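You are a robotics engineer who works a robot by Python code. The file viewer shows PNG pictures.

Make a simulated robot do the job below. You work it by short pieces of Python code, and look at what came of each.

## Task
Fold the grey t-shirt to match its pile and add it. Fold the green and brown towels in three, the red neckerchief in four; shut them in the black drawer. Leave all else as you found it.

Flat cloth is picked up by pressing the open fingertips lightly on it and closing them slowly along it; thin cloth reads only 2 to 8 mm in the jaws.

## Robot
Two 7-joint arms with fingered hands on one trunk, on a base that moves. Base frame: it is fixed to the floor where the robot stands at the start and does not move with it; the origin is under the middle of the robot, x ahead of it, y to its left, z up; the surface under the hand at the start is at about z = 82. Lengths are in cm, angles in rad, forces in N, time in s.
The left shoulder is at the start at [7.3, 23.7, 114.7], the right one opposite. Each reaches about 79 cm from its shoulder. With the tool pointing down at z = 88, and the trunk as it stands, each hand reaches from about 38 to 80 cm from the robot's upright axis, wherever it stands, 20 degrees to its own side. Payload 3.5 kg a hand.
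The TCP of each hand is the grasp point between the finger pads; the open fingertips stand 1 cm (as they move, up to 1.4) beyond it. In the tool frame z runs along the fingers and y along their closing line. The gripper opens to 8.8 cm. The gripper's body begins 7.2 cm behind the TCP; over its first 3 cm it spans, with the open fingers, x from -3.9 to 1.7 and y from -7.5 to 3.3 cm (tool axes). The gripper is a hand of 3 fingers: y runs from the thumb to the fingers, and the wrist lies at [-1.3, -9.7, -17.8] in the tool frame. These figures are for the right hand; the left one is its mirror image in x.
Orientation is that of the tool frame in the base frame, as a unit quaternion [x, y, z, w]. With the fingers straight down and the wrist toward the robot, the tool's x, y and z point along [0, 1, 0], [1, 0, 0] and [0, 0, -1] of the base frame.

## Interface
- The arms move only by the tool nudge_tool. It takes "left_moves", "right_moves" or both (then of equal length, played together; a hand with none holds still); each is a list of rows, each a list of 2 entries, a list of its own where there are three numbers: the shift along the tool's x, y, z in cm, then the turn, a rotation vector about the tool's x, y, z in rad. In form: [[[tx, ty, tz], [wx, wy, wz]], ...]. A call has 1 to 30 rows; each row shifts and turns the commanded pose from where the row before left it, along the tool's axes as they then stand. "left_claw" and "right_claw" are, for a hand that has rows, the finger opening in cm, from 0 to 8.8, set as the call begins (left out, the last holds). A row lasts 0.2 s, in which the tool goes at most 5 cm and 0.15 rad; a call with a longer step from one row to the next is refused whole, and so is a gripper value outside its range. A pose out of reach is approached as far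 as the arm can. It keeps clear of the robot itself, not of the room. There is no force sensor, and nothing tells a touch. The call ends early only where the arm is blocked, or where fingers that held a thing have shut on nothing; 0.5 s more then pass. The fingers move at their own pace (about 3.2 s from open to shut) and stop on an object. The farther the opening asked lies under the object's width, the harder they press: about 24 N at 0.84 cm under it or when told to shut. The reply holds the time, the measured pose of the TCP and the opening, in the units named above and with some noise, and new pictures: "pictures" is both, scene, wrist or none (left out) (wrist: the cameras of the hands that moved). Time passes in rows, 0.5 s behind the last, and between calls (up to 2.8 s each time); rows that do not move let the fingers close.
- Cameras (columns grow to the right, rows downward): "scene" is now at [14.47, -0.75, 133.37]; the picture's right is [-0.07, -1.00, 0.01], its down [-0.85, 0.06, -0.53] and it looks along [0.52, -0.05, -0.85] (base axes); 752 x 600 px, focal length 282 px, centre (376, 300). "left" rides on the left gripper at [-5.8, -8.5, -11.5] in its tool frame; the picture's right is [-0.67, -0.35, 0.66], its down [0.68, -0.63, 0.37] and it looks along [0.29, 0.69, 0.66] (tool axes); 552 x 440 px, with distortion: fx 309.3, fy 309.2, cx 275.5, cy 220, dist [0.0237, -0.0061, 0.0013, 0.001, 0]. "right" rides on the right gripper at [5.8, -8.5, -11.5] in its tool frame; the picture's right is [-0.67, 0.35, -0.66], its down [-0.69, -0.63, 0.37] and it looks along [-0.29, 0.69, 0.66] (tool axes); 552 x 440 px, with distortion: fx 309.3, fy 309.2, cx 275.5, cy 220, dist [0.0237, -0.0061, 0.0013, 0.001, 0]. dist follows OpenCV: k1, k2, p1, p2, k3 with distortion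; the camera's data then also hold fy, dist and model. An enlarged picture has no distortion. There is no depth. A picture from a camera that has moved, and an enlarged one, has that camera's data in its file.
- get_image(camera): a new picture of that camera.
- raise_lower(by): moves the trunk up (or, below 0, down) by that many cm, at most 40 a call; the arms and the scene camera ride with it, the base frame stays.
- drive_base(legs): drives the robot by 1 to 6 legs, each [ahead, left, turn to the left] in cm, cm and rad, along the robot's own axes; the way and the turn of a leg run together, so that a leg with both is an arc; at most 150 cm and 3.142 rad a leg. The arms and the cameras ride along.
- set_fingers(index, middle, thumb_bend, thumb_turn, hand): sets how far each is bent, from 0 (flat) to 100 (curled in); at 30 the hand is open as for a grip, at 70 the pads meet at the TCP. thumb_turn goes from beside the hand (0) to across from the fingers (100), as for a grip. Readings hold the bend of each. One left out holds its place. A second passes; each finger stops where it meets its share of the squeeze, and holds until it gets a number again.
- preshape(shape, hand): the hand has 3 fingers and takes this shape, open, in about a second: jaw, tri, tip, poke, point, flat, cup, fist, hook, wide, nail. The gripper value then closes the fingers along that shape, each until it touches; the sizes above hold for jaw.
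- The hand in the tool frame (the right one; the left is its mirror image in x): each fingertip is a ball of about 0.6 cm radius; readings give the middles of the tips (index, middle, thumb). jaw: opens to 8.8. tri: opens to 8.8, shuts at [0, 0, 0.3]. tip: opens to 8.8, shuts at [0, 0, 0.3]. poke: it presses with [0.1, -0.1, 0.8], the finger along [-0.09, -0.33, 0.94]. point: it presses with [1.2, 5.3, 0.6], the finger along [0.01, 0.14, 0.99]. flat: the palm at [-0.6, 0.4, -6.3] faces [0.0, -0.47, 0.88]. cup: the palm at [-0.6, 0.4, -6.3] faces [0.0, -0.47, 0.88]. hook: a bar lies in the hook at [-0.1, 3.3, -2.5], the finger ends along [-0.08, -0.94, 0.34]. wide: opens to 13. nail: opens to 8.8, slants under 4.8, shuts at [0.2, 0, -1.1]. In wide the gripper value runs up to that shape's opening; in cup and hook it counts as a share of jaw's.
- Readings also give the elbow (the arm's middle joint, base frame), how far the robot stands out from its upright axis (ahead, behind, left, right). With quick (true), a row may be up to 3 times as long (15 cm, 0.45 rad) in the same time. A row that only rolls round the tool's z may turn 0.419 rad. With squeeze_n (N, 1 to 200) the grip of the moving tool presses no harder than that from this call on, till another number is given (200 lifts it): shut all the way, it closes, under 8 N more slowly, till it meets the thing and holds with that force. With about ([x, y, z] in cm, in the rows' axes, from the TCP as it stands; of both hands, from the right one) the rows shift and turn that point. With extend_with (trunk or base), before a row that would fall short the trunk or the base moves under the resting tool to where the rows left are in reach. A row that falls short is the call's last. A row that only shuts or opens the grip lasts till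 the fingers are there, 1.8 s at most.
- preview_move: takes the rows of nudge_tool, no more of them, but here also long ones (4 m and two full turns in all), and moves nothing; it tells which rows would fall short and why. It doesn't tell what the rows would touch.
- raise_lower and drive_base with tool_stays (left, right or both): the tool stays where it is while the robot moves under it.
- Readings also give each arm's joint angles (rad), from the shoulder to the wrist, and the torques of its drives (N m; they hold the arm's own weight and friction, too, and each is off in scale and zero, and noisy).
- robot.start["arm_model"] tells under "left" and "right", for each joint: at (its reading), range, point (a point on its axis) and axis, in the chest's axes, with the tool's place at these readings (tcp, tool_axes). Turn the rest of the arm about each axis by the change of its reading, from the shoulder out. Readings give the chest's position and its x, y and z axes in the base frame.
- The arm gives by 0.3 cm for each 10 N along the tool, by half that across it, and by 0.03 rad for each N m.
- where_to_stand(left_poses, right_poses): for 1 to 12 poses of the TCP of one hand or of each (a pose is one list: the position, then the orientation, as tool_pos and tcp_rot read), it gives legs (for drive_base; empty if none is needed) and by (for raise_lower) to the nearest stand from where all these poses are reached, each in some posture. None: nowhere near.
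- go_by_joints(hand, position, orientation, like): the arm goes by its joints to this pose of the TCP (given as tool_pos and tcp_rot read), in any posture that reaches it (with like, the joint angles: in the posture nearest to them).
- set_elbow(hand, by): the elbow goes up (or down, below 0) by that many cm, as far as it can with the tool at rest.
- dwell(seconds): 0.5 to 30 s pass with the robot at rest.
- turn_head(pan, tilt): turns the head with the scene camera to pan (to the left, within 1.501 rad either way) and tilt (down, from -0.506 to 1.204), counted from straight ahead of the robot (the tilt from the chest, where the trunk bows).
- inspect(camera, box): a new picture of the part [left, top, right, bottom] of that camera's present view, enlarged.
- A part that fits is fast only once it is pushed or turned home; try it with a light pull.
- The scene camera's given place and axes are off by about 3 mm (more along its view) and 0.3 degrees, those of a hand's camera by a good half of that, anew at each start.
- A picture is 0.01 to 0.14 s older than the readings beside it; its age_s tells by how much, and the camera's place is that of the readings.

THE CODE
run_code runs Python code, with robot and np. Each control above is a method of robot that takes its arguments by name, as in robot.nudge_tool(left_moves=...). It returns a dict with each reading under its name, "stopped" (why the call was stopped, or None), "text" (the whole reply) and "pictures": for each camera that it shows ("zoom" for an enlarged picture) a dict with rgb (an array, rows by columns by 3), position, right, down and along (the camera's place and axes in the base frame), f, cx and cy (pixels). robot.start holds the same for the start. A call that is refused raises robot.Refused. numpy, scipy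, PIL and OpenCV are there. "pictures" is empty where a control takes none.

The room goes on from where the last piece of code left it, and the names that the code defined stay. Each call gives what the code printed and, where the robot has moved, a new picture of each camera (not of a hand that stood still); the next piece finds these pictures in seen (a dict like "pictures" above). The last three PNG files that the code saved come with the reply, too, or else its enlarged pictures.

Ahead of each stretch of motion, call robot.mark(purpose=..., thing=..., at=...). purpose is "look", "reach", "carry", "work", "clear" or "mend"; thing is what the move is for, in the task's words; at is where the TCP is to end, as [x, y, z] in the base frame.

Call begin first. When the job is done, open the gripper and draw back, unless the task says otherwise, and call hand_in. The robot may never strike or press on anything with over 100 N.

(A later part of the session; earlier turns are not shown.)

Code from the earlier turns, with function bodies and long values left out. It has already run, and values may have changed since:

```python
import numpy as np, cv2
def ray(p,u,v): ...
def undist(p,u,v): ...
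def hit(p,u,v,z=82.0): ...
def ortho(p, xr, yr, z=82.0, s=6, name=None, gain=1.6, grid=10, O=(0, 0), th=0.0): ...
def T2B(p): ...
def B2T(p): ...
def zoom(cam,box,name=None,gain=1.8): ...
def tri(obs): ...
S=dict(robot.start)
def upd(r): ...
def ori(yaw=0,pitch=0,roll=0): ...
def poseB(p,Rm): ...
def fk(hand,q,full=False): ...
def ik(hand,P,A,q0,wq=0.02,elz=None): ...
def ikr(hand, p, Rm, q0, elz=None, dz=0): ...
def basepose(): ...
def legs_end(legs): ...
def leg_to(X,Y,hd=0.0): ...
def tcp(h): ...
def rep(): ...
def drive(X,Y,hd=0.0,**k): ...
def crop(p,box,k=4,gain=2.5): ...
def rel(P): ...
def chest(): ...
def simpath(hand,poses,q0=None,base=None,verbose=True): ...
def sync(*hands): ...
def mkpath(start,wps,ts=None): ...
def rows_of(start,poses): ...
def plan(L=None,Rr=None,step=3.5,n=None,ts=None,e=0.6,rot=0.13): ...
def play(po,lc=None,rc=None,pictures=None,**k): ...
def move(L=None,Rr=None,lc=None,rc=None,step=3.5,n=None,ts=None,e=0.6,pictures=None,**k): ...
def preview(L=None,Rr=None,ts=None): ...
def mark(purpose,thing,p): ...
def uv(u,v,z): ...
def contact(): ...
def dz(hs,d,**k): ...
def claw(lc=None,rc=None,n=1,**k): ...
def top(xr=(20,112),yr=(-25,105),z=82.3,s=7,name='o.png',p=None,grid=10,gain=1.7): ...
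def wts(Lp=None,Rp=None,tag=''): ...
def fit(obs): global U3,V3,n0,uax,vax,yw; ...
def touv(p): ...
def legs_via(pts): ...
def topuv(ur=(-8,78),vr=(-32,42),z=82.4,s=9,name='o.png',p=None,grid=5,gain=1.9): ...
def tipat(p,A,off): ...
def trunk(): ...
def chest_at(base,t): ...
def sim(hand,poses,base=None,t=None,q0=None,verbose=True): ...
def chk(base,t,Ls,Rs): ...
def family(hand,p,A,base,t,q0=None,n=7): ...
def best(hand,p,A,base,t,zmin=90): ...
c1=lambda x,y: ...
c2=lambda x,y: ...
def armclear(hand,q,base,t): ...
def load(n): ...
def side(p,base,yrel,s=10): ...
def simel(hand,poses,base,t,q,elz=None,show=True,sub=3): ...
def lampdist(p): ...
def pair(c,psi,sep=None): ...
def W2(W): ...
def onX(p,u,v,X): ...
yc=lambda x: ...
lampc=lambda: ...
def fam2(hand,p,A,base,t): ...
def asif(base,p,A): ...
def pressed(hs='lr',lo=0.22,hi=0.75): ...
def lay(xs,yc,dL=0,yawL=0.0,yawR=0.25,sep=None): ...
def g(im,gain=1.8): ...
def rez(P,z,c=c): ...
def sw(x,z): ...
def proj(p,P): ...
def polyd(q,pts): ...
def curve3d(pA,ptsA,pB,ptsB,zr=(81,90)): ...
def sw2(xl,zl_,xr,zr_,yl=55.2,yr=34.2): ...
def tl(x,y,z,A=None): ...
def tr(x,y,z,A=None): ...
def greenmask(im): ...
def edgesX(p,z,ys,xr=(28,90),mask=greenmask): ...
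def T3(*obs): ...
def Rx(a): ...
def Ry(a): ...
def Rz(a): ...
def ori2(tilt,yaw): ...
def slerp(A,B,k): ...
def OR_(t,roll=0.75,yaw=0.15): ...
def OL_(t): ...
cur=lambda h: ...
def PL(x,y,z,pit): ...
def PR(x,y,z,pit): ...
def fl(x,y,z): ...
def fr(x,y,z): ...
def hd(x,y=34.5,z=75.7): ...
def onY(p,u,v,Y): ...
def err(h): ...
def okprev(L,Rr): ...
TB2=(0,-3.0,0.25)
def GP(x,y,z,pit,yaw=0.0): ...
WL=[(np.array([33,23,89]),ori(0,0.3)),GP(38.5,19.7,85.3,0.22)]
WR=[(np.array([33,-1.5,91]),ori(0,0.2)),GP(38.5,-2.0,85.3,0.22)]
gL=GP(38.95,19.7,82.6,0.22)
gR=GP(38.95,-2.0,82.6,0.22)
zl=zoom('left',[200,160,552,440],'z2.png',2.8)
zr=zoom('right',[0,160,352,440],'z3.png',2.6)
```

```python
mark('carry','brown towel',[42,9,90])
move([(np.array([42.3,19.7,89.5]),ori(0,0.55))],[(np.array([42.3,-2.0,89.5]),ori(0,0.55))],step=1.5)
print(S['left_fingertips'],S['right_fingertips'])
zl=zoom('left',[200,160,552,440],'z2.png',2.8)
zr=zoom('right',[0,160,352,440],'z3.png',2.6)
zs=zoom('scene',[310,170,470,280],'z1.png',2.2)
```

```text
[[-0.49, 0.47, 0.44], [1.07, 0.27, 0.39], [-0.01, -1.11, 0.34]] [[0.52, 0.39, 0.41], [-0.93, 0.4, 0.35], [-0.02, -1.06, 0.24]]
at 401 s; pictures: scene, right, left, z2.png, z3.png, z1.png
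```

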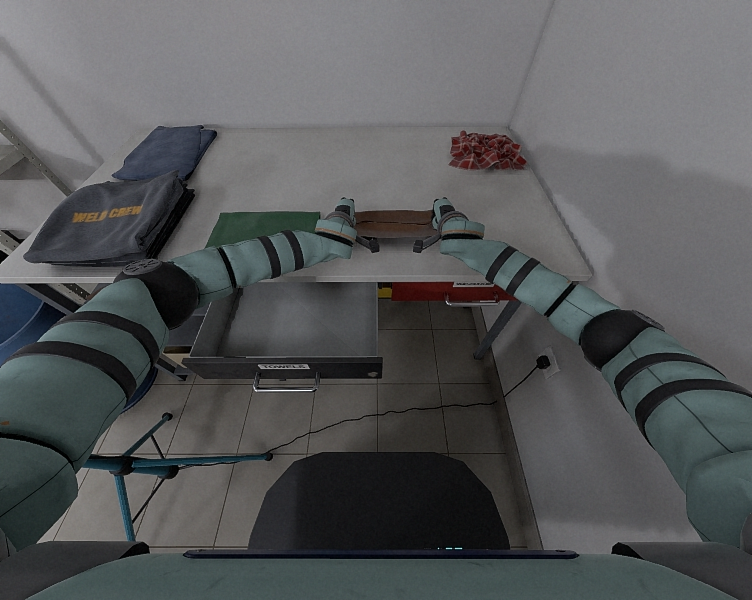

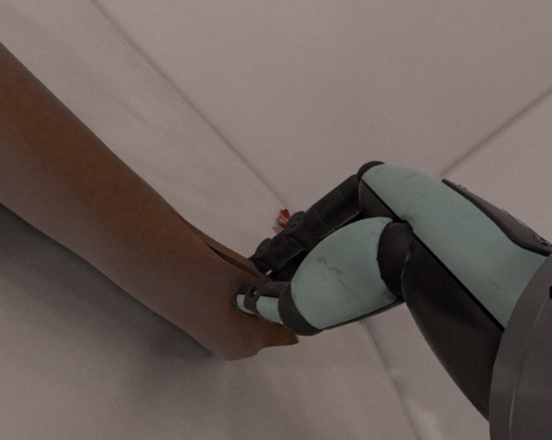

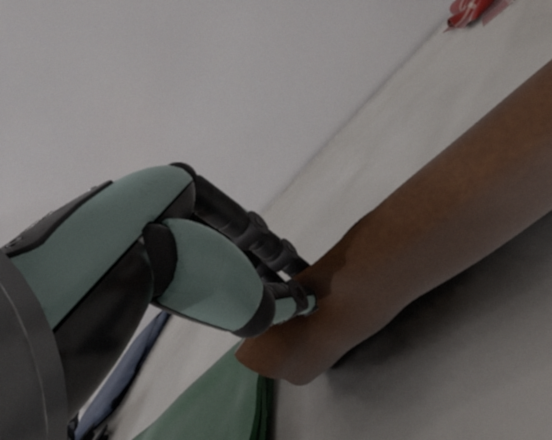

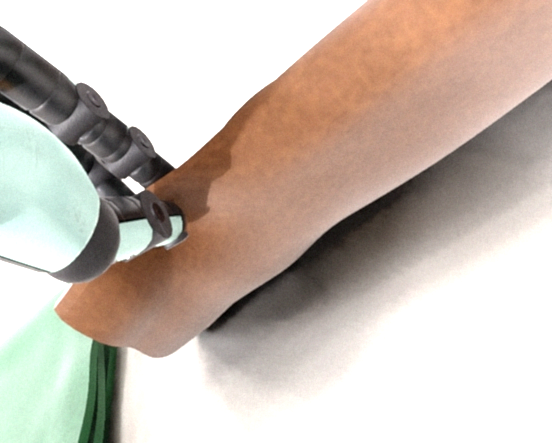

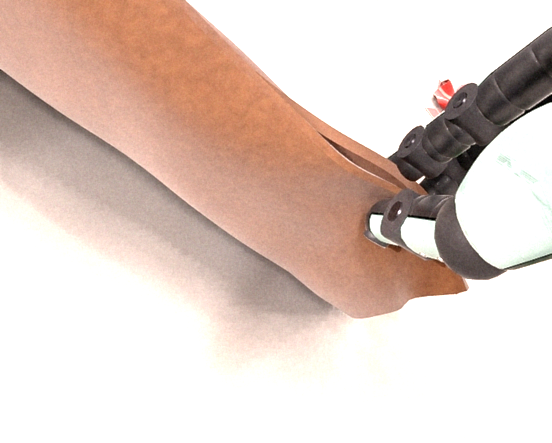

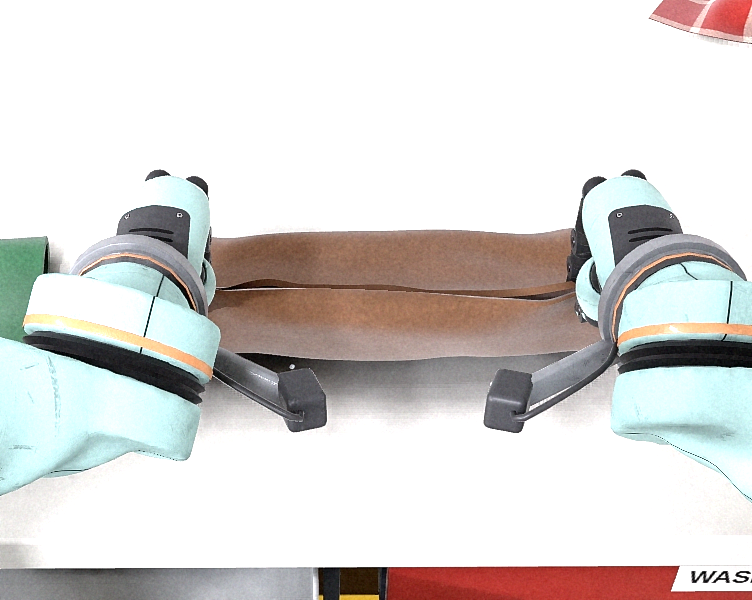

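```python
A5=ori(0,0.5)
WL=[(np.array([43.5,19.7,97]),A5),(np.array([39,22,102.5]),A5),(np.array([21,29.7,102]),A5)]
WR=[(np.array([43.5,-2,97]),A5),(np.array([39,0.3,102.5]),A5),(np.array([21,8,102]),A5)]
mark('carry','brown towel',[25,33.3,102])
if okprev(WL,WR):
    move(WL,WR,step=2.6); print(S['left_fingertips'],S['right_fingertips'])
    drive(-24,27,0.0); sync(); rep()
    zs=zoom('scene',[210,130,480,350],'z1.png',2.2)
```

```text
[[-0.62, 0.26, 0.42], [0.79, 0.25, 0.45], [-0.12, -1.1, 0.31]] [[0.51, 0.29, 0.36], [-0.93, 0.4, 0.35], [0.09, -1.22, 0.39]]
t 408.1 base [-2.4292e+01  2.6860e+01 -1.0000e-03] stopped None trunk [-25.2, 20.3]
left [ 24.9   43.98 102.01] y [ 0.88 -0.    0.48] z [ 0.48 -0.01 -0.88] gap 0.0 elbow [  2.  73. 114.] q [1.119, 1.161, -1.101, 2.398, 0.77, -1.751, 2.082]
right [ 24.95  22.4  102.  ] y [0.88 0.   0.48] z [ 0.48  0.   -0.88] gap 0.0 elbow [ 3. -3. 98.] q [0.85, 0.389, -0.754, 2.194, 0.614, -2.19, 1.751]
at 408 s; pictures: scene, right, left, z1.png
```

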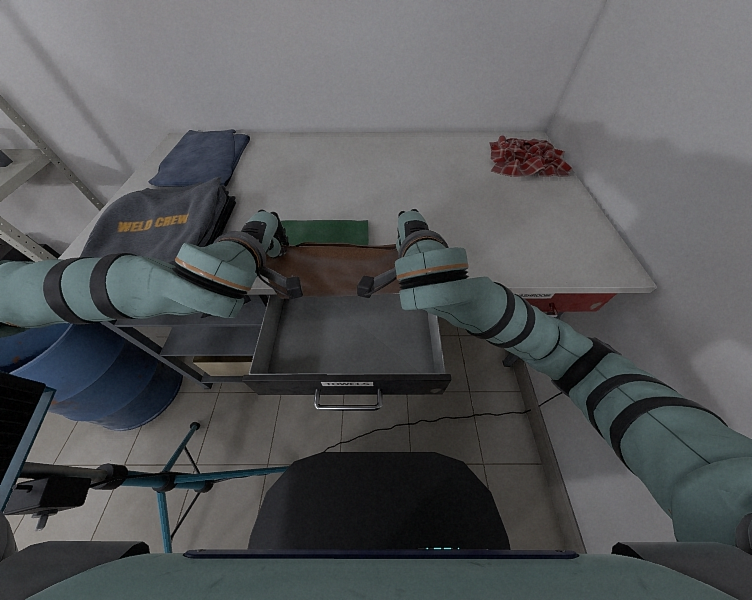

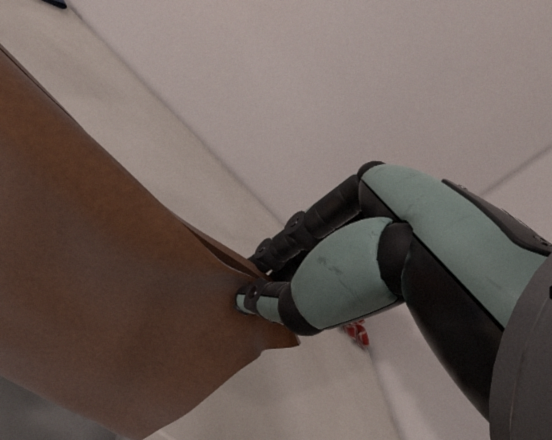

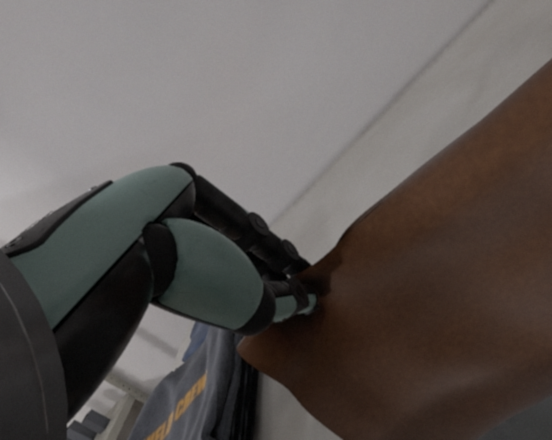

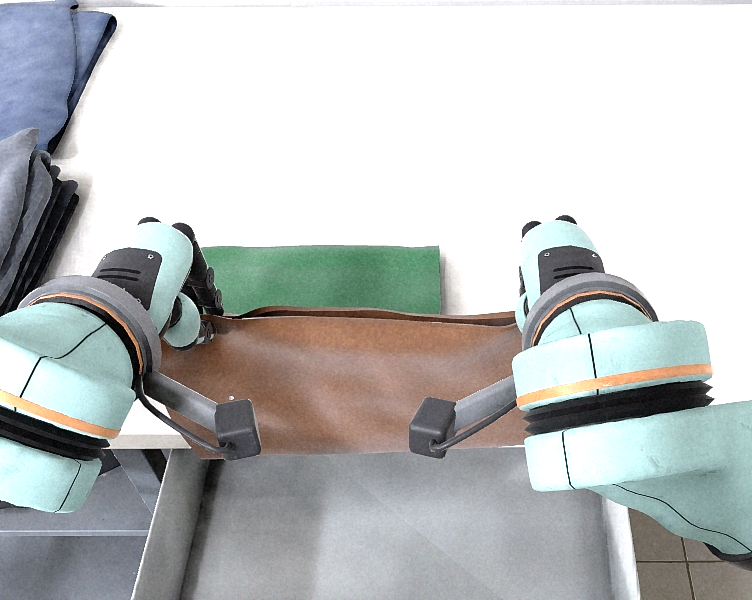

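```python
pr=robot.get_image(camera='right')['pictures']['right']; pl=robot.get_image(camera='left')['pictures']['left']
lowS=[(200,459),(280,453),(330,453),(400,451),(470,448),(530,445),(600,445)]
print(curve3d(pr,[(5,381),(60,405),(130,437)],zs,lowS,zr=(82,95)))
print(curve3d(pl,[(470,432),(510,410),(548,392)],zs,lowS,zr=(82,95)))
def both(x,z,pit,yc=33.3,sep=21.6): return (np.array([x,yc+sep/2,z]),ori(0,pit)),(np.array([x,yc-sep/2,z]),ori(0,pit))
W=[both(26.3,92,0.5),both(26.5,86.2,0.55),both(22.5,84.5,0.6),both(18,81.5,0.55),both(15.8,78,0.35),both(15.5,75.5,0.15)]
okprev([w[0] for w in W],[w[1] for w in W])
sim('right',[w[1] for w in W]); sim('left',[w[0] for w in W]);
```

```text
[[26.43, 27.13, 84.7, np.float64(0.0)], [27.96, 23.15, 82.9, np.float64(0.0)], [29.13, 16.84, 82.0, np.float64(3.4)]]
[[27.43, 45.73, 82.3, np.float64(0.0)], [25.62, 42.02, 85.2, np.float64(0.0)], [24.59, 39.54, 86.65, np.float64(0.0)]]
r [26.3 22.5 92. ] q [ 0.79  0.49 -1.    2.    0.33 -1.82  1.84] err 0.0 0.0 elbow [ 2. -6. 98.] wrist [  9.  21. 103.]
r [26.5 22.5 86.2] q [ 0.76  0.5  -1.14  1.87  0.12 -1.66  1.94] err 0.0 0.0 elbow [ 1. -6. 97.] wrist [ 9. 21. 96.]
r [22.5 22.5 84.5] q [ 0.67  0.5  -1.21  1.93 -0.02 -1.73  2.01] err 0.0 0.0 elbow [-2. -7. 95.] wrist [ 4. 21. 94.]
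r [18.  22.5 81.5] q [ 0.57  0.48 -1.27  1.97 -0.07 -1.77  2.05] err 0.0 0.0 elbow [-5. -7. 93.] wrist [ 0. 21. 92.]
r [15.8 22.5 78. ] q [ 0.54  0.47 -1.23  1.96  0.11 -1.76  1.99] err 0.0 0.0 elbow [-5. -7. 93.] wrist [ 1. 21. 91.]
r [15.5 22.5 75.5] q [ 0.56  0.46 -1.17  1.9   0.34 -1.73  1.92] err 0.0 0.0 elbow [-5. -6. 93.] wrist [ 3. 21. 92.]
l [26.3 44.1 92. ] q [ 0.97  1.05 -1.28  2.19  0.4  -1.57  2.11] err 0.0 0.0 elbow [  1.  72. 109.] wrist [  9.  45. 103.]
l [26.5 44.1 86.2] q [ 0.89  0.97 -1.37  2.05  0.14 -1.49  2.2 ] err 0.0 0.0 elbow [  0.  71. 106.] wrist [ 9. 45. 96.]
l [22.5 44.1 84.5] q [ 0.78  0.96 -1.4   2.12 -0.   -1.6   2.27] err 0.0 0.0 elbow [ -2.  72. 104.] wrist [ 4. 45. 94.]
l [18.  44.1 81.5] q [ 0.68  0.95 -1.45  2.15 -0.05 -1.66  2.31] err 0.0 0.0 elbow [ -4.  72. 102.] wrist [ 0. 45. 92.]
l [15.8 44.1 78. ] q [ 0.69  0.94 -1.46  2.14  0.13 -1.6   2.25] err 0.0 0.0 elbow [ -4.  72. 102.] wrist [ 1. 45. 91.]
l [15.5 44.1 75.5] q [ 0.76  0.94 -1.46  2.08  0.35 -1.49  2.16] err 0.0 0.0 elbow [ -2.  71. 103.] wrist [ 3. 45. 92.]
at 409 s; pictures: scene
```

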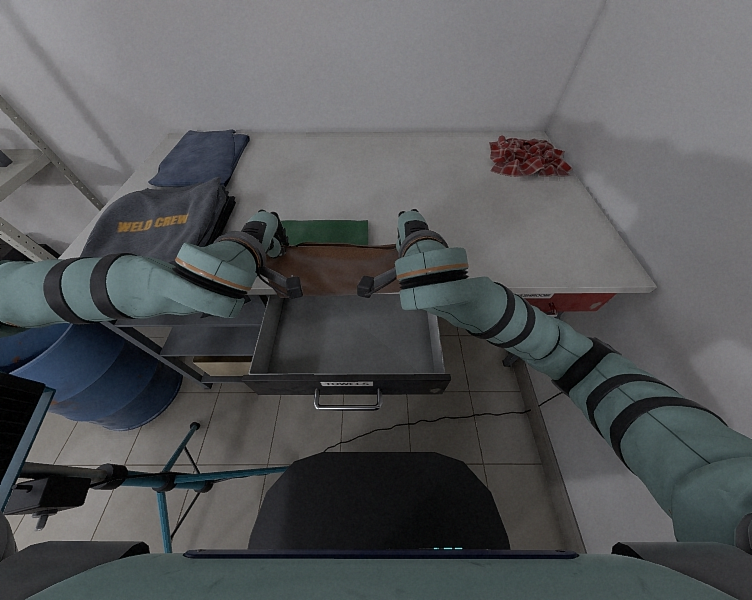

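```python
W=[both(26.7,93,0.5),both(27.0,86.6,0.55),both(23,84.7,0.6),both(18.5,81.5,0.55)]
mark('carry','brown towel',[15.6,33.3,75.8])
move([w[0] for w in W],[w[1] for w in W],step=2.0)
rep()
zs=zoom('scene',[230,250,470,420],'z1.png',2.4)
zr=zoom('right',[0,100,402,440],'z3.png',3.0)
```

```text
t 413.0 base [-2.4293e+01  2.6838e+01 -1.0000e-03] stopped None trunk [-25.2, 20.3]
left [18.5  44.07 81.52] y [ 0.85 -0.    0.52] z [ 0.52  0.   -0.85] gap 0.0 elbow [ -4.  72. 101.] q [0.675, 0.944, -1.414, 2.161, -0.045, -1.653, 2.278]
right [18.47 22.44 81.51] y [ 0.85 -0.01  0.52] z [ 0.52 -0.   -0.85] gap 0.0 elbow [-5. -7. 93.] q [0.564, 0.483, -1.237, 1.979, -0.073, -1.768, 2.023]
at 413 s; pictures: scene, right, left, z1.png, z3.png
```

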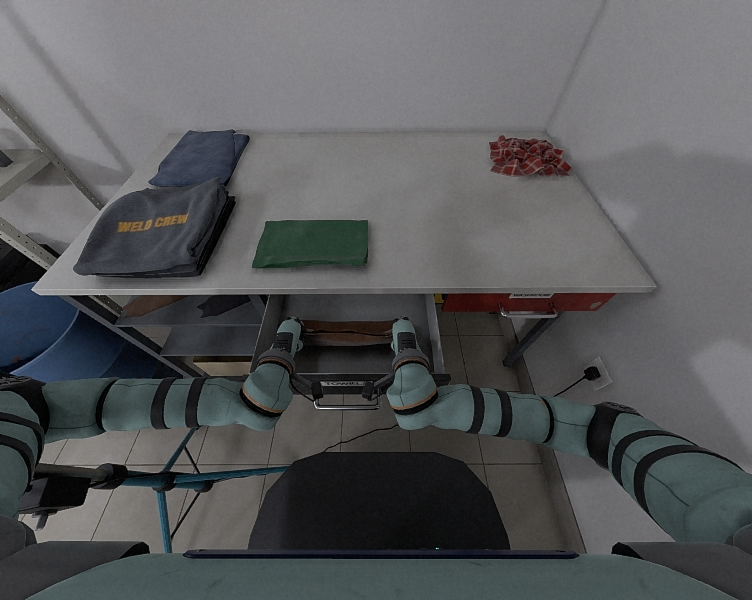

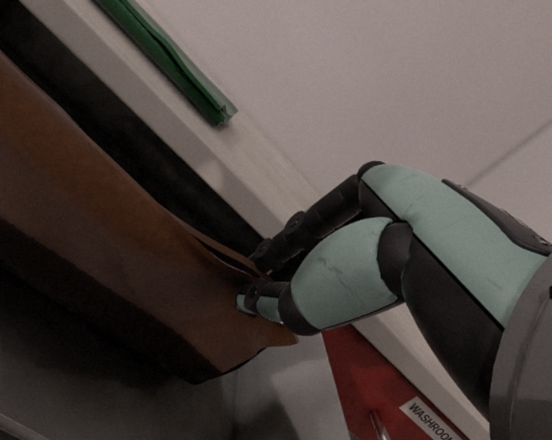

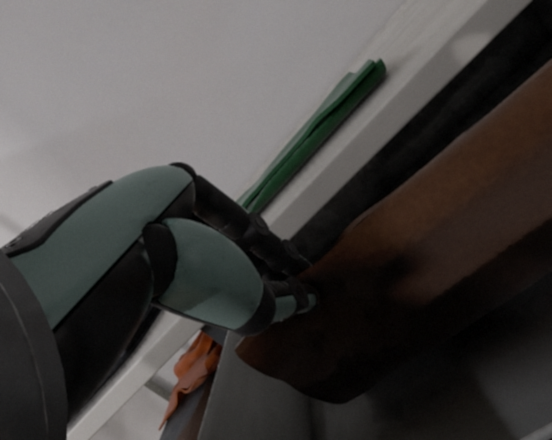

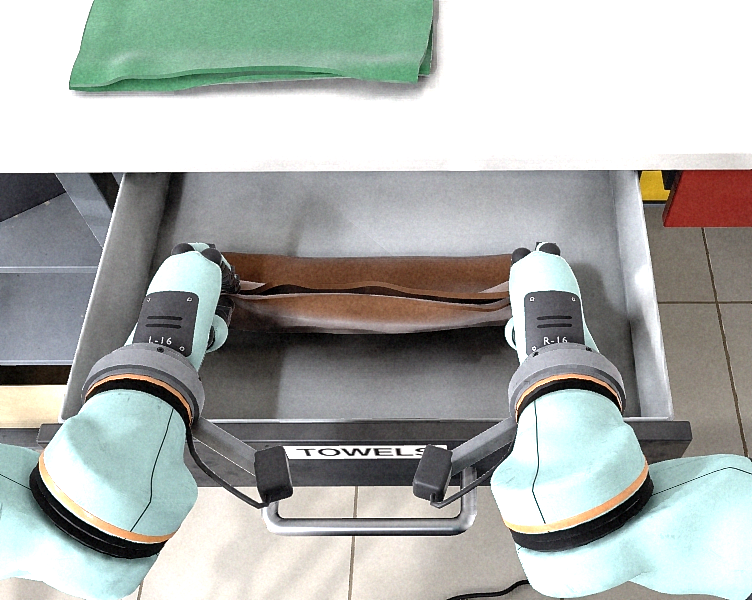

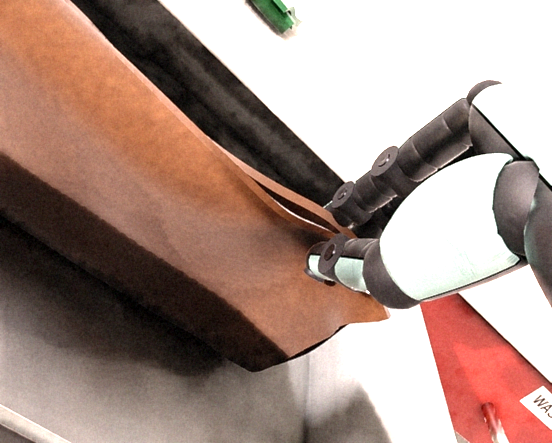

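```python
print('far',[B2T(hit(zs,u,v,72)).round(1).tolist() for u,v in [(240,254),(380,256),(500,255)]])
W=[both(16.3,78.3,0.38),both(15.8,75.0,0.15)]
move([w[0] for w in W],[w[1] for w in W],step=1.2)
contact()
zs=zoom('scene',[230,250,470,420],'z1.png',2.4)
zr=zoom('right',[0,100,402,440],'z3.png',3.0)
```

```text
far [[27.0, 45.5, 72.0], [26.8, 33.5, 72.0], [26.9, 23.3, 72.0]]
left dz [ 0.08  0.01 -0.06] z 74.94 gap 0.0 tips [[-0.53, 0.21, 0.29], [1.04, 0.12, 0.22], [0.01, -1.09, 0.38]] tq [10.53, 3.67, 4.72, 1.61, -0.32, -0.3, -0.05]
right dz [ 0.02 -0.07  0.02] z 75.02 gap 0.0 tips [[0.53, 0.22, 0.43], [-0.88, 0.29, 0.43], [0.09, -1.22, 0.39]] tq [10.05, 0.61, 5.03, 3.38, -0.31, -0.28, -0.04]
at 416 s; pictures: scene, right, left, z1.png, z3.png
```

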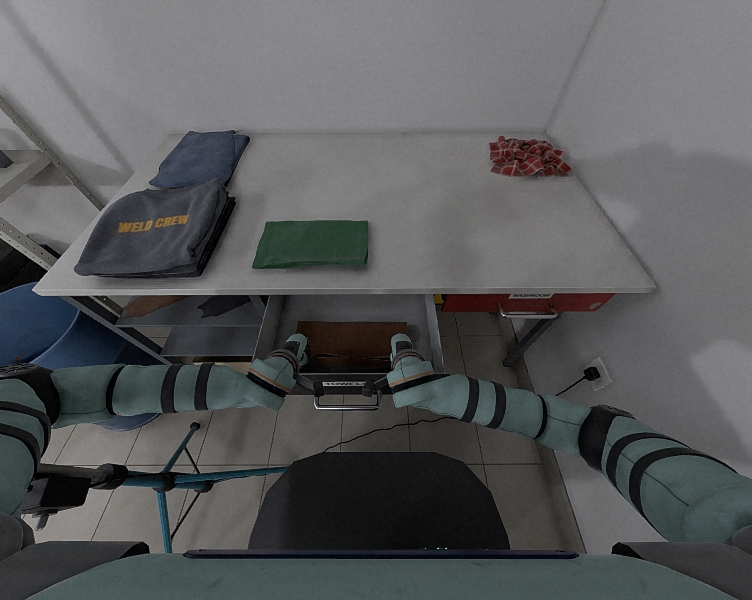

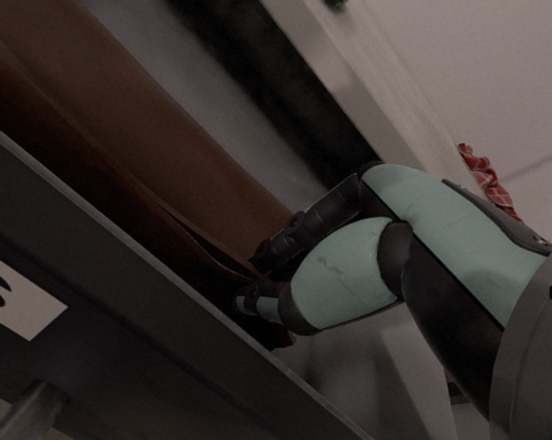

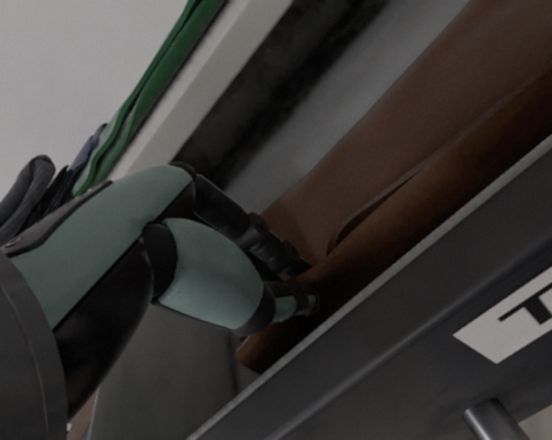

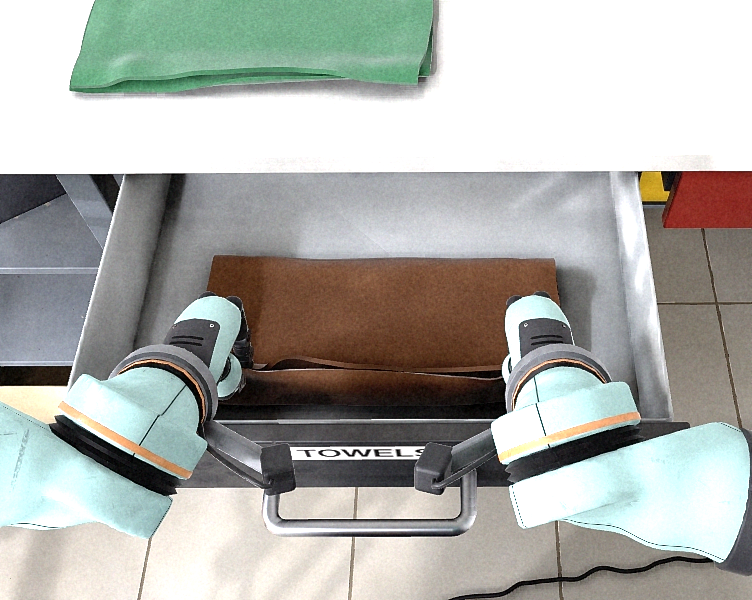

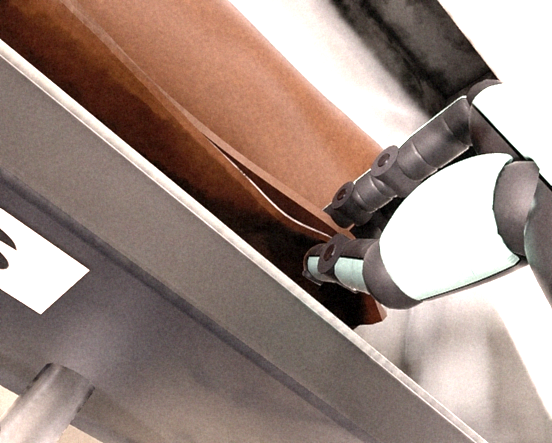

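```python
pl=robot.get_image(camera='left')['pictures']['left']
zl=zoom('left',[200,0,552,280],'z2.png',3.5)
farS=[(213,255),(260,257),(330,258),(420,257),(500,259),(556,258)]
print('R',curve3d(zr,[(230,8),(280,62),(330,105),(375,143)],zs,farS,zr=(67,78)))
print('floor edges scene',[[B2T(hit(zs,u,v,z)).round(1)[1] for u,v in [(160,250),(145,330),(619,250),(632,350)]] for z in (69,70,71)])
print('wall top inner',[[B2T(hit(zs,u,v,z)).round(1)[1] for u,v in [(108,250),(80,360),(645,250),(662,360)]] for z in (76,77,78)])
```

```text
R [[27.44, 32.54, 70.85, np.float64(0.0)], [27.51, 28.44, 70.7, np.float64(0.1)], [26.85, 24.56, 71.6, np.float64(0.1)], [26.41, 21.01, 72.35, np.float64(0.1)]]
floor edges scene [[np.float64(53.7), np.float64(53.4), np.float64(12.4), np.float64(12.3)], [np.float64(53.3), np.float64(53.1), np.float64(12.6), np.float64(12.5)], [np.float64(52.9), np.float64(52.7), np.float64(12.8), np.float64(12.7)]]
wall top inner [[np.float64(55.1), np.float64(55.1), np.float64(11.8), np.float64(11.7)], [np.float64(54.7), np.float64(54.6), np.float64(12.0), np.float64(11.9)], [np.float64(54.2), np.float64(54.2), np.float64(12.3), np.float64(12.2)]]
at 416 s; pictures: z2.png
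```

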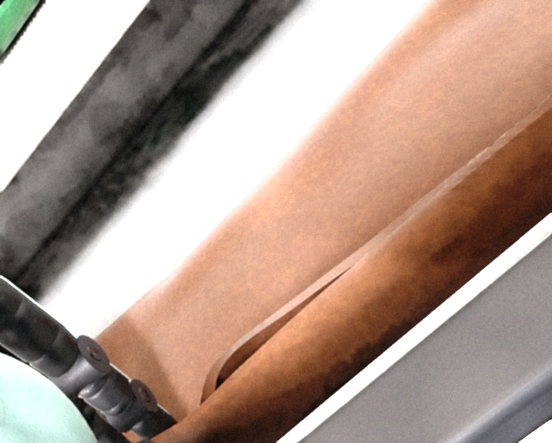

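```python
def fb(x,z,pit,yc=33.3,sep=21.6,gy=2.9):
    A=ori(0,pit); return (tipat([x,yc+sep/2,z],A,(0.2,gy,0.3)),A),(tipat([x,yc-sep/2,z],A,(-0.2,gy,0.3)),A)
W=[both(16.2,75.3,0.08),both(17,75.6,-0.1),fb(20.3,73.6,-0.35)]
okprev([w[0] for w in W]+[fb(23.5,72,-0.35)[0]],[w[1] for w in W]+[fb(23.5,72,-0.35)[1]])
mark('work','brown towel',[21,33.3,73.5])
move([w[0] for w in W],[w[1] for w in W],lc=4.6,rc=4.6,n=10)
zs0=zoom('scene',[230,250,470,420],'z2.png',2.4)
w=fb(20.3,72.05,-0.35); move([w[0]],[w[1]],step=0.8); contact()
w=fb(23.3,72.05,-0.35); move([w[0]],[w[1]],step=1.0); contact()
zs=zoom('scene',[230,250,470,420],'z1.png',2.4)
```

```text
left dz [ 0.05  0.   -0.05] z 73.28 gap 4.53 tips [[-0.51, 2.84, 0.5], [0.9, 2.86, 0.22], [0.05, -3.01, 0.14]] tq [12.73, 3.3, 5.58, 0.81, -0.15, -0.05, 0.01]
right dz [ 0.01 -0.08 -0.02] z 73.31 gap 4.59 tips [[0.51, 2.86, 0.28], [-0.91, 2.89, 0.2], [0.0, -3.03, 0.23]] tq [12.83, 0.72, 5.42, 3.4, -0.05, 0.13, -0.04]
left dz [ 0.06  0.04 -0.03] z 73.3 gap 4.5 tips [[-0.51, 2.84, 0.5], [0.9, 2.86, 0.22], [0.05, -3.01, 0.14]] tq [13.84, 4.29, 5.97, 0.78, -0.13, -0.09, 0.0]
right dz [ 0.12 -0.03 -0.03] z 73.3 gap 4.59 tips [[0.51, 2.86, 0.28], [-0.91, 2.89, 0.2], [0.0, -3.03, 0.23]] tq [13.92, 0.65, 5.52, 3.3, -0.09, 0.15, 0.0]
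at 420 s; pictures: scene, right, left, z2.png, z1.png
```

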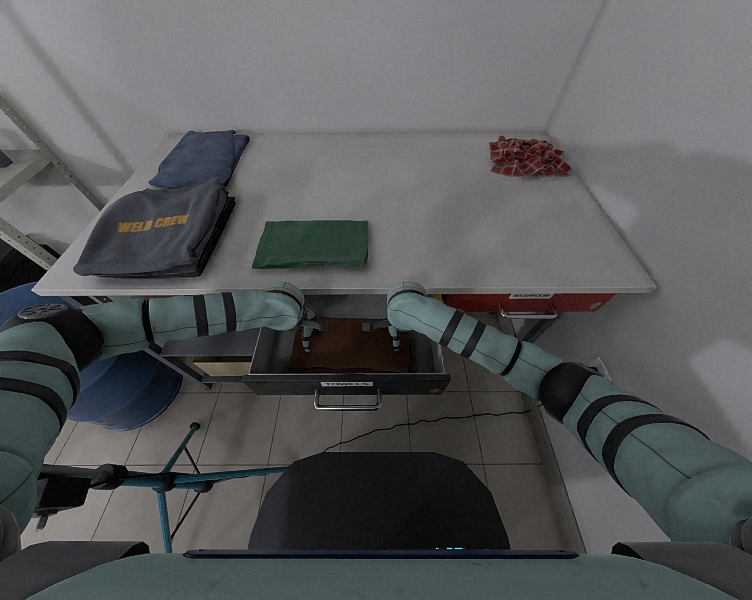

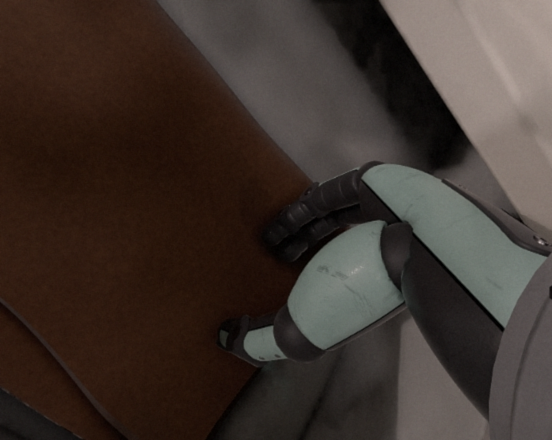

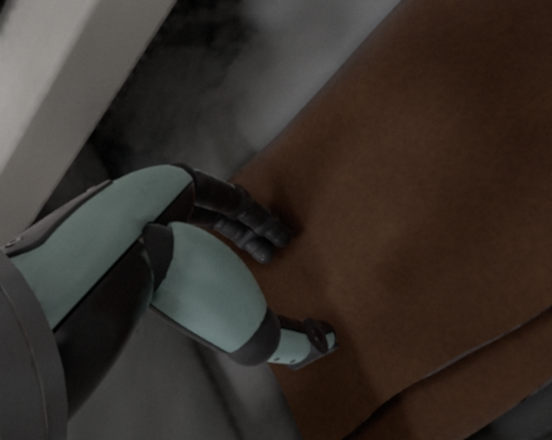

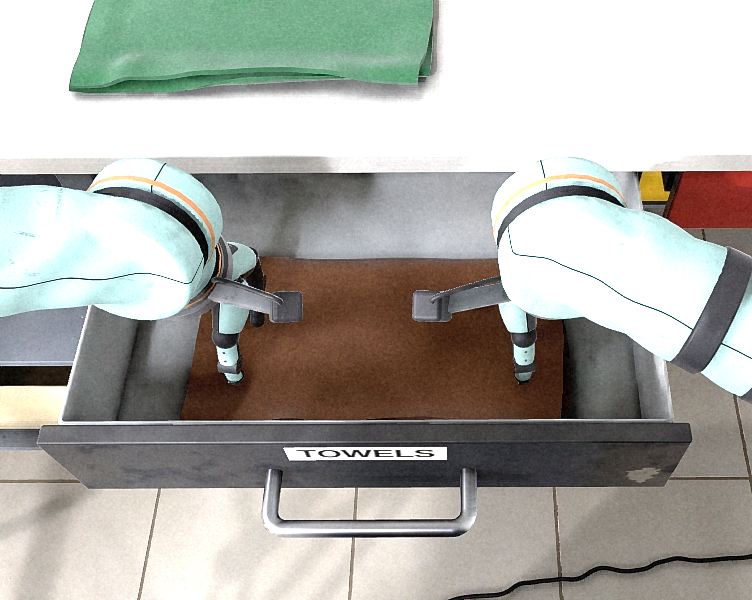

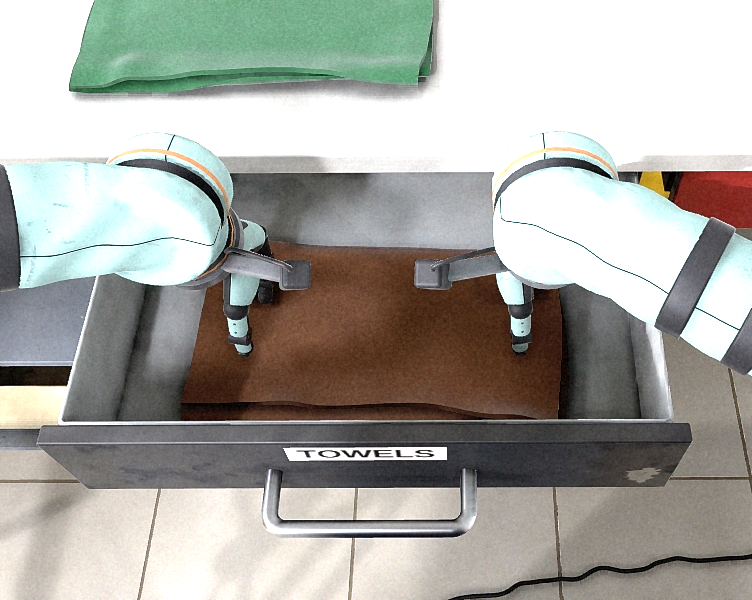

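```python
WL=[(np.array([20.3,44.3,79]),ori(0,-0.25)),(np.array([23,47,86.5]),ori(0,0.0)),(np.array([32,52.5,88.5]),ori(0,0.18)),GP(35.2,54.5,85.6,0.22)]
WR=[(np.array([20.3,22.7,79]),ori(0,-0.25)),(np.array([23,25.6,86.5]),ori(0.05,0.0)),(np.array([32,31.3,88.5]),ori(0.1,0.18)),GP(35.6,33.2,85.6,0.22,0.1)]
mark('reach','green towel',WL[-1][0])
if okprev(WL+[GP(35.3,54.5,82.6,0.22)],WR+[GP(35.7,33.2,82.6,0.22,0.1)]):
    move(WL,WR,step=3); rep()
    zl=zoom('left',[200,160,552,440],'z2.png',2.8)
    zr=zoom('right',[0,160,352,440],'z3.png',2.6)
    zs=zoom('scene',[230,250,470,420],'z1.png',2.4)
```

```text
t 424.5 base [-2.4293e+01  2.6838e+01 -1.0000e-03] stopped None trunk [-25.2, 20.3]
left [38.19 54.47 86.52] y [ 0.98 -0.    0.22] z [ 0.22 -0.   -0.98] gap 4.5 elbow [  3.  72. 112.] q [1.105, 1.065, -1.283, 1.552, 0.737, -0.846, 1.48]
right [38.54 33.4  86.46] y [0.97 0.09 0.22] z [ 0.22  0.02 -0.98] gap 4.59 elbow [  8.   7. 104.] q [1.192, 0.138, -1.016, 1.051, 0.565, -1.274, 1.497]
at 425 s; pictures: scene, right, left, z2.png, z3.png, z1.png
```

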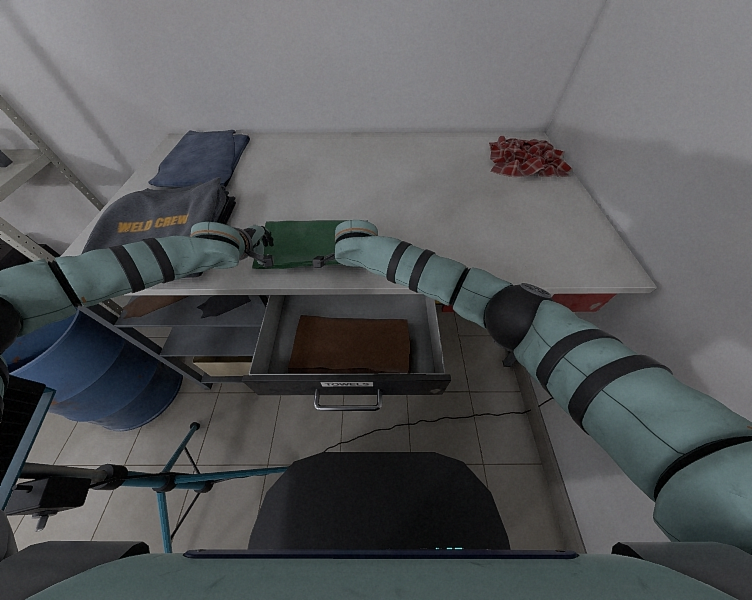

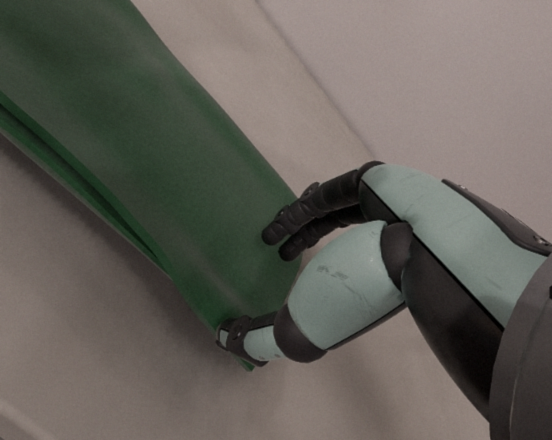

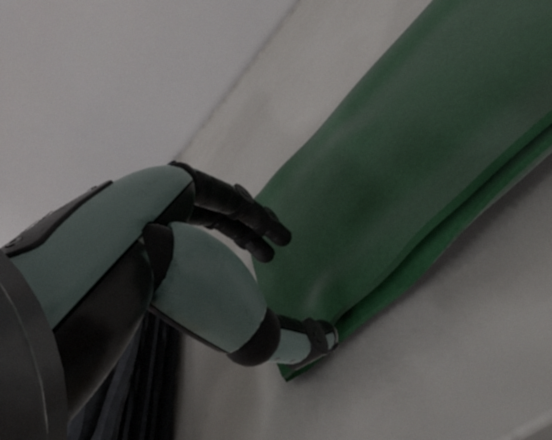

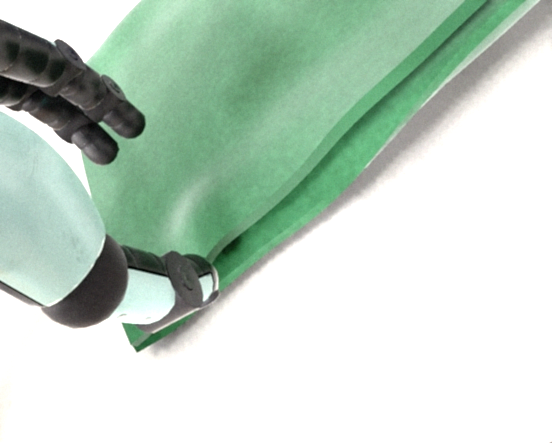

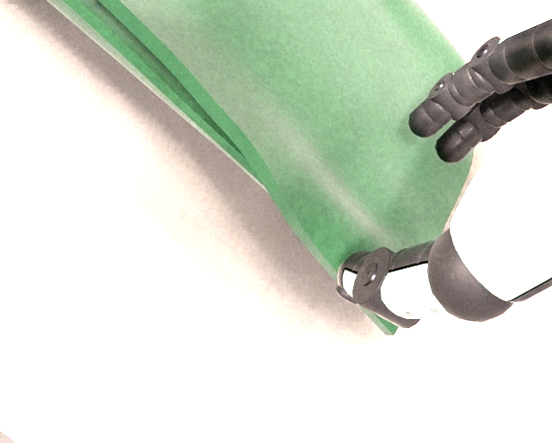

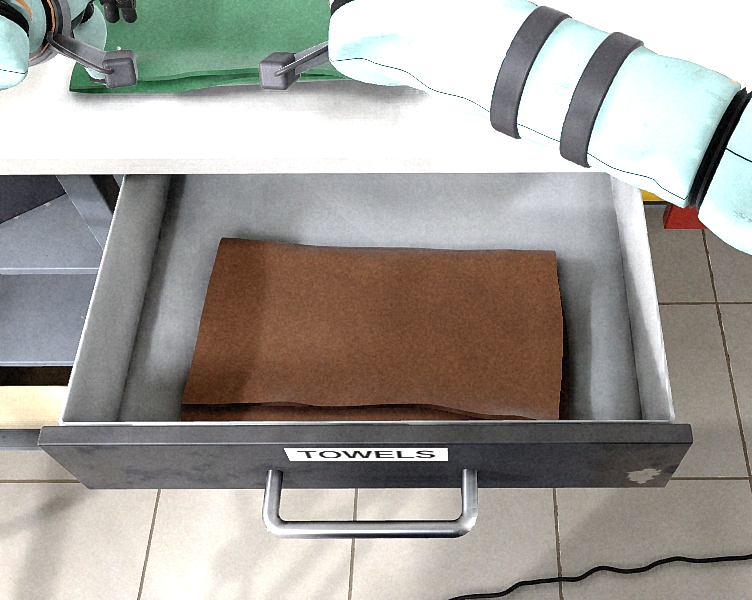

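```python
for z in (82.4,82.8): print(z,'fold L',[B2T(hit(zl,u,v,z)).round(1).tolist() for u,v in [(137,352),(225,290),(320,213)]],'R',[B2T(hit(zr,u,v,z)).round(1).tolist() for u,v in [(268,192),(180,115)]])
for z in (83.3,84.0): print(z,'Bend L',[B2T(hit(zl,u,v,z)).round(1).tolist() for u,v in [(220,255),(280,198),(340,135)]],'R',[B2T(hit(zr,u,v,z)).round(1).tolist() for u,v in [(390,334),(335,280),(290,225),(240,150)]])
```

```text
82.4 fold L [[36.7, 59.4, 82.4], [36.4, 55.3, 82.4], [36.5, 51.3, 82.4]] R [[38.2, 36.1, 82.4], [38.0, 39.8, 82.4]]
82.8 fold L [[36.4, 59.1, 82.8], [36.2, 55.1, 82.8], [36.2, 51.2, 82.8]] R [[37.9, 36.1, 82.8], [37.7, 39.7, 82.8]]
83.3 Bend L [[36.9, 54.5, 83.3], [37.1, 51.9, 83.3], [37.5, 49.3, 83.3]] R [[36.8, 30.2, 83.3], [36.8, 32.8, 83.3], [37.2, 35.0, 83.3], [37.9, 37.7, 83.3]]
84.0 Bend L [[36.4, 54.2, 84.0], [36.6, 51.7, 84.0], [36.9, 49.2, 84.0]] R [[36.3, 30.6, 84.0], [36.3, 33.1, 84.0], [36.6, 35.2, 84.0], [37.3, 37.8, 84.0]]
at 425 s; pictures: none, as the robot has not moved
```

```python
gL=GP(35.25,54.5,82.6,0.22); gR=GP(36.6,33.2,82.6,0.22,0.1)
move([GP(35.2,54.5,83.3,0.24),gL],[GP(35.6,33.2,82.85,0.28,0.1),gR],step=0.9)
contact()
move([(gL[0]+[0,0,0.05],ori(0,0.55))],[(gR[0]+[0,0,0.05],ori(0.1,0.55))],lc=0,rc=0,n=9,e=0)
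contact()
zl=zoom('left',[200,160,552,440],'z2.png',2.8)
zr=zoom('right',[0,160,352,440],'z3.png',2.6)
```

```text
left dz [ 0.01 -0.03  0.11] z 83.61 gap 4.53 tips [[-0.51, 2.84, 0.5], [0.9, 2.86, 0.22], [0.05, -3.01, 0.14]] tq [14.9, 5.52, 5.57, 0.21, -0.05, -0.01, -0.05]
right dz [ 0.07 -0.13  0.15] z 83.65 gap 4.65 tips [[0.51, 2.86, 0.28], [-0.91, 2.89, 0.2], [0.0, -3.03, 0.23]] tq [17.28, 1.12, 4.9, 1.44, -0.08, -0.1, -0.04]
left dz [-0.07 -0.1   0.2 ] z 83.75 gap 0.0 tips [[-0.48, 0.33, 0.45], [1.05, 0.41, 0.57], [-0.04, -1.28, 0.31]] tq [10.82, 5.04, 4.69, 0.04, 0.12, -0.08, 0.02]
right dz [-0.04 -0.08  0.2 ] z 83.75 gap 0.0 tips [[0.63, 0.39, 0.36], [-1.02, 0.48, 0.52], [0.08, -1.25, 0.29]] tq [14.56, 0.73, 4.5, 1.17, 0.06, -0.16, -0.02]
at 429 s; pictures: scene, right, left, z2.png, z3.png
```

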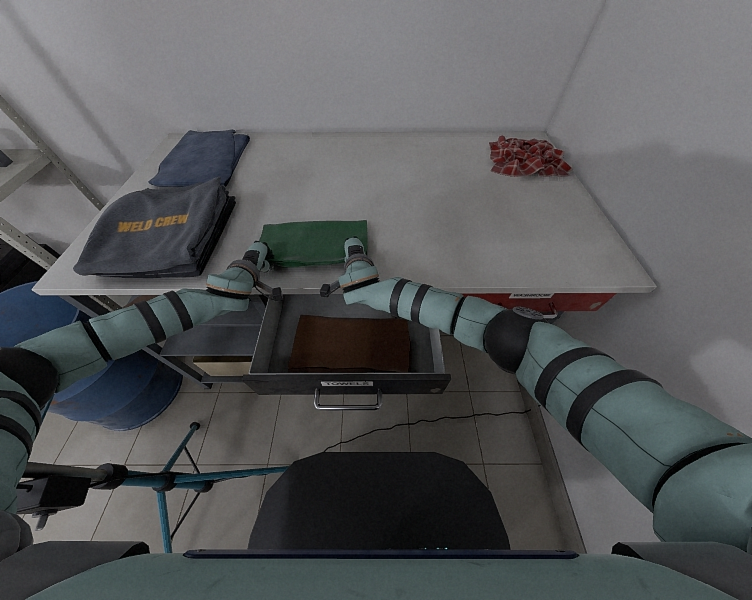

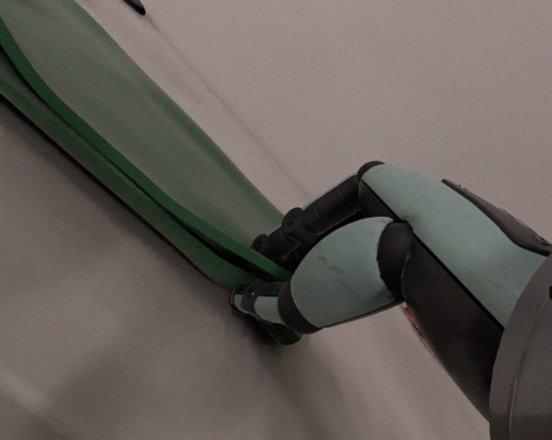

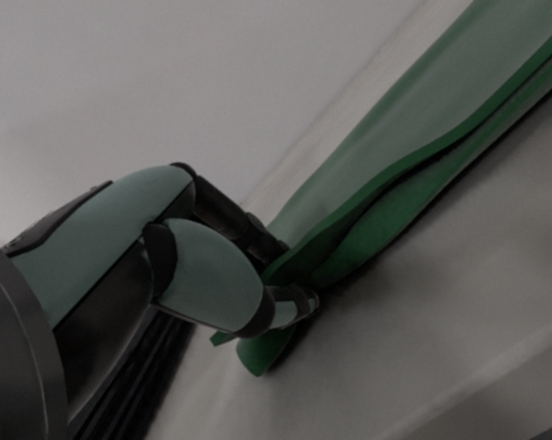

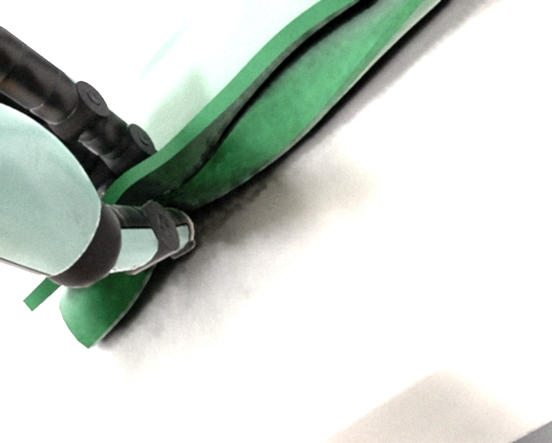

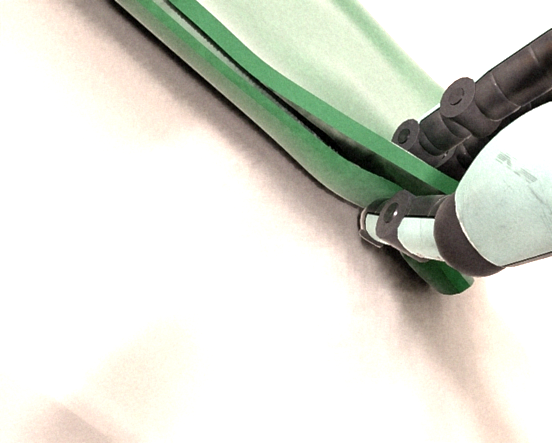

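```python
mark('carry','green towel',[39,44,89])
move([(np.array([38.8,54.5,89.0]),ori(0,0.55))],[(np.array([39.8,33.45,89.0]),ori(0.05,0.55))],step=1.5)
print(S['left_fingertips'],S['right_fingertips'])
zl=zoom('left',[200,160,552,440],'z2.png',2.8)
zr=zoom('right',[0,160,352,440],'z3.png',2.6)
zs=zoom('scene',[230,190,390,300],'z1.png',2.4)
```

```text
[[-0.6, 0.39, 0.43], [0.8, 0.23, 0.39], [-0.07, -0.98, 0.27]] [[0.63, 0.39, 0.36], [-1.01, 0.36, 0.45], [-0.09, -1.09, 0.31]]
at 430 s; pictures: scene, right, left, z2.png, z3.png, z1.png
```

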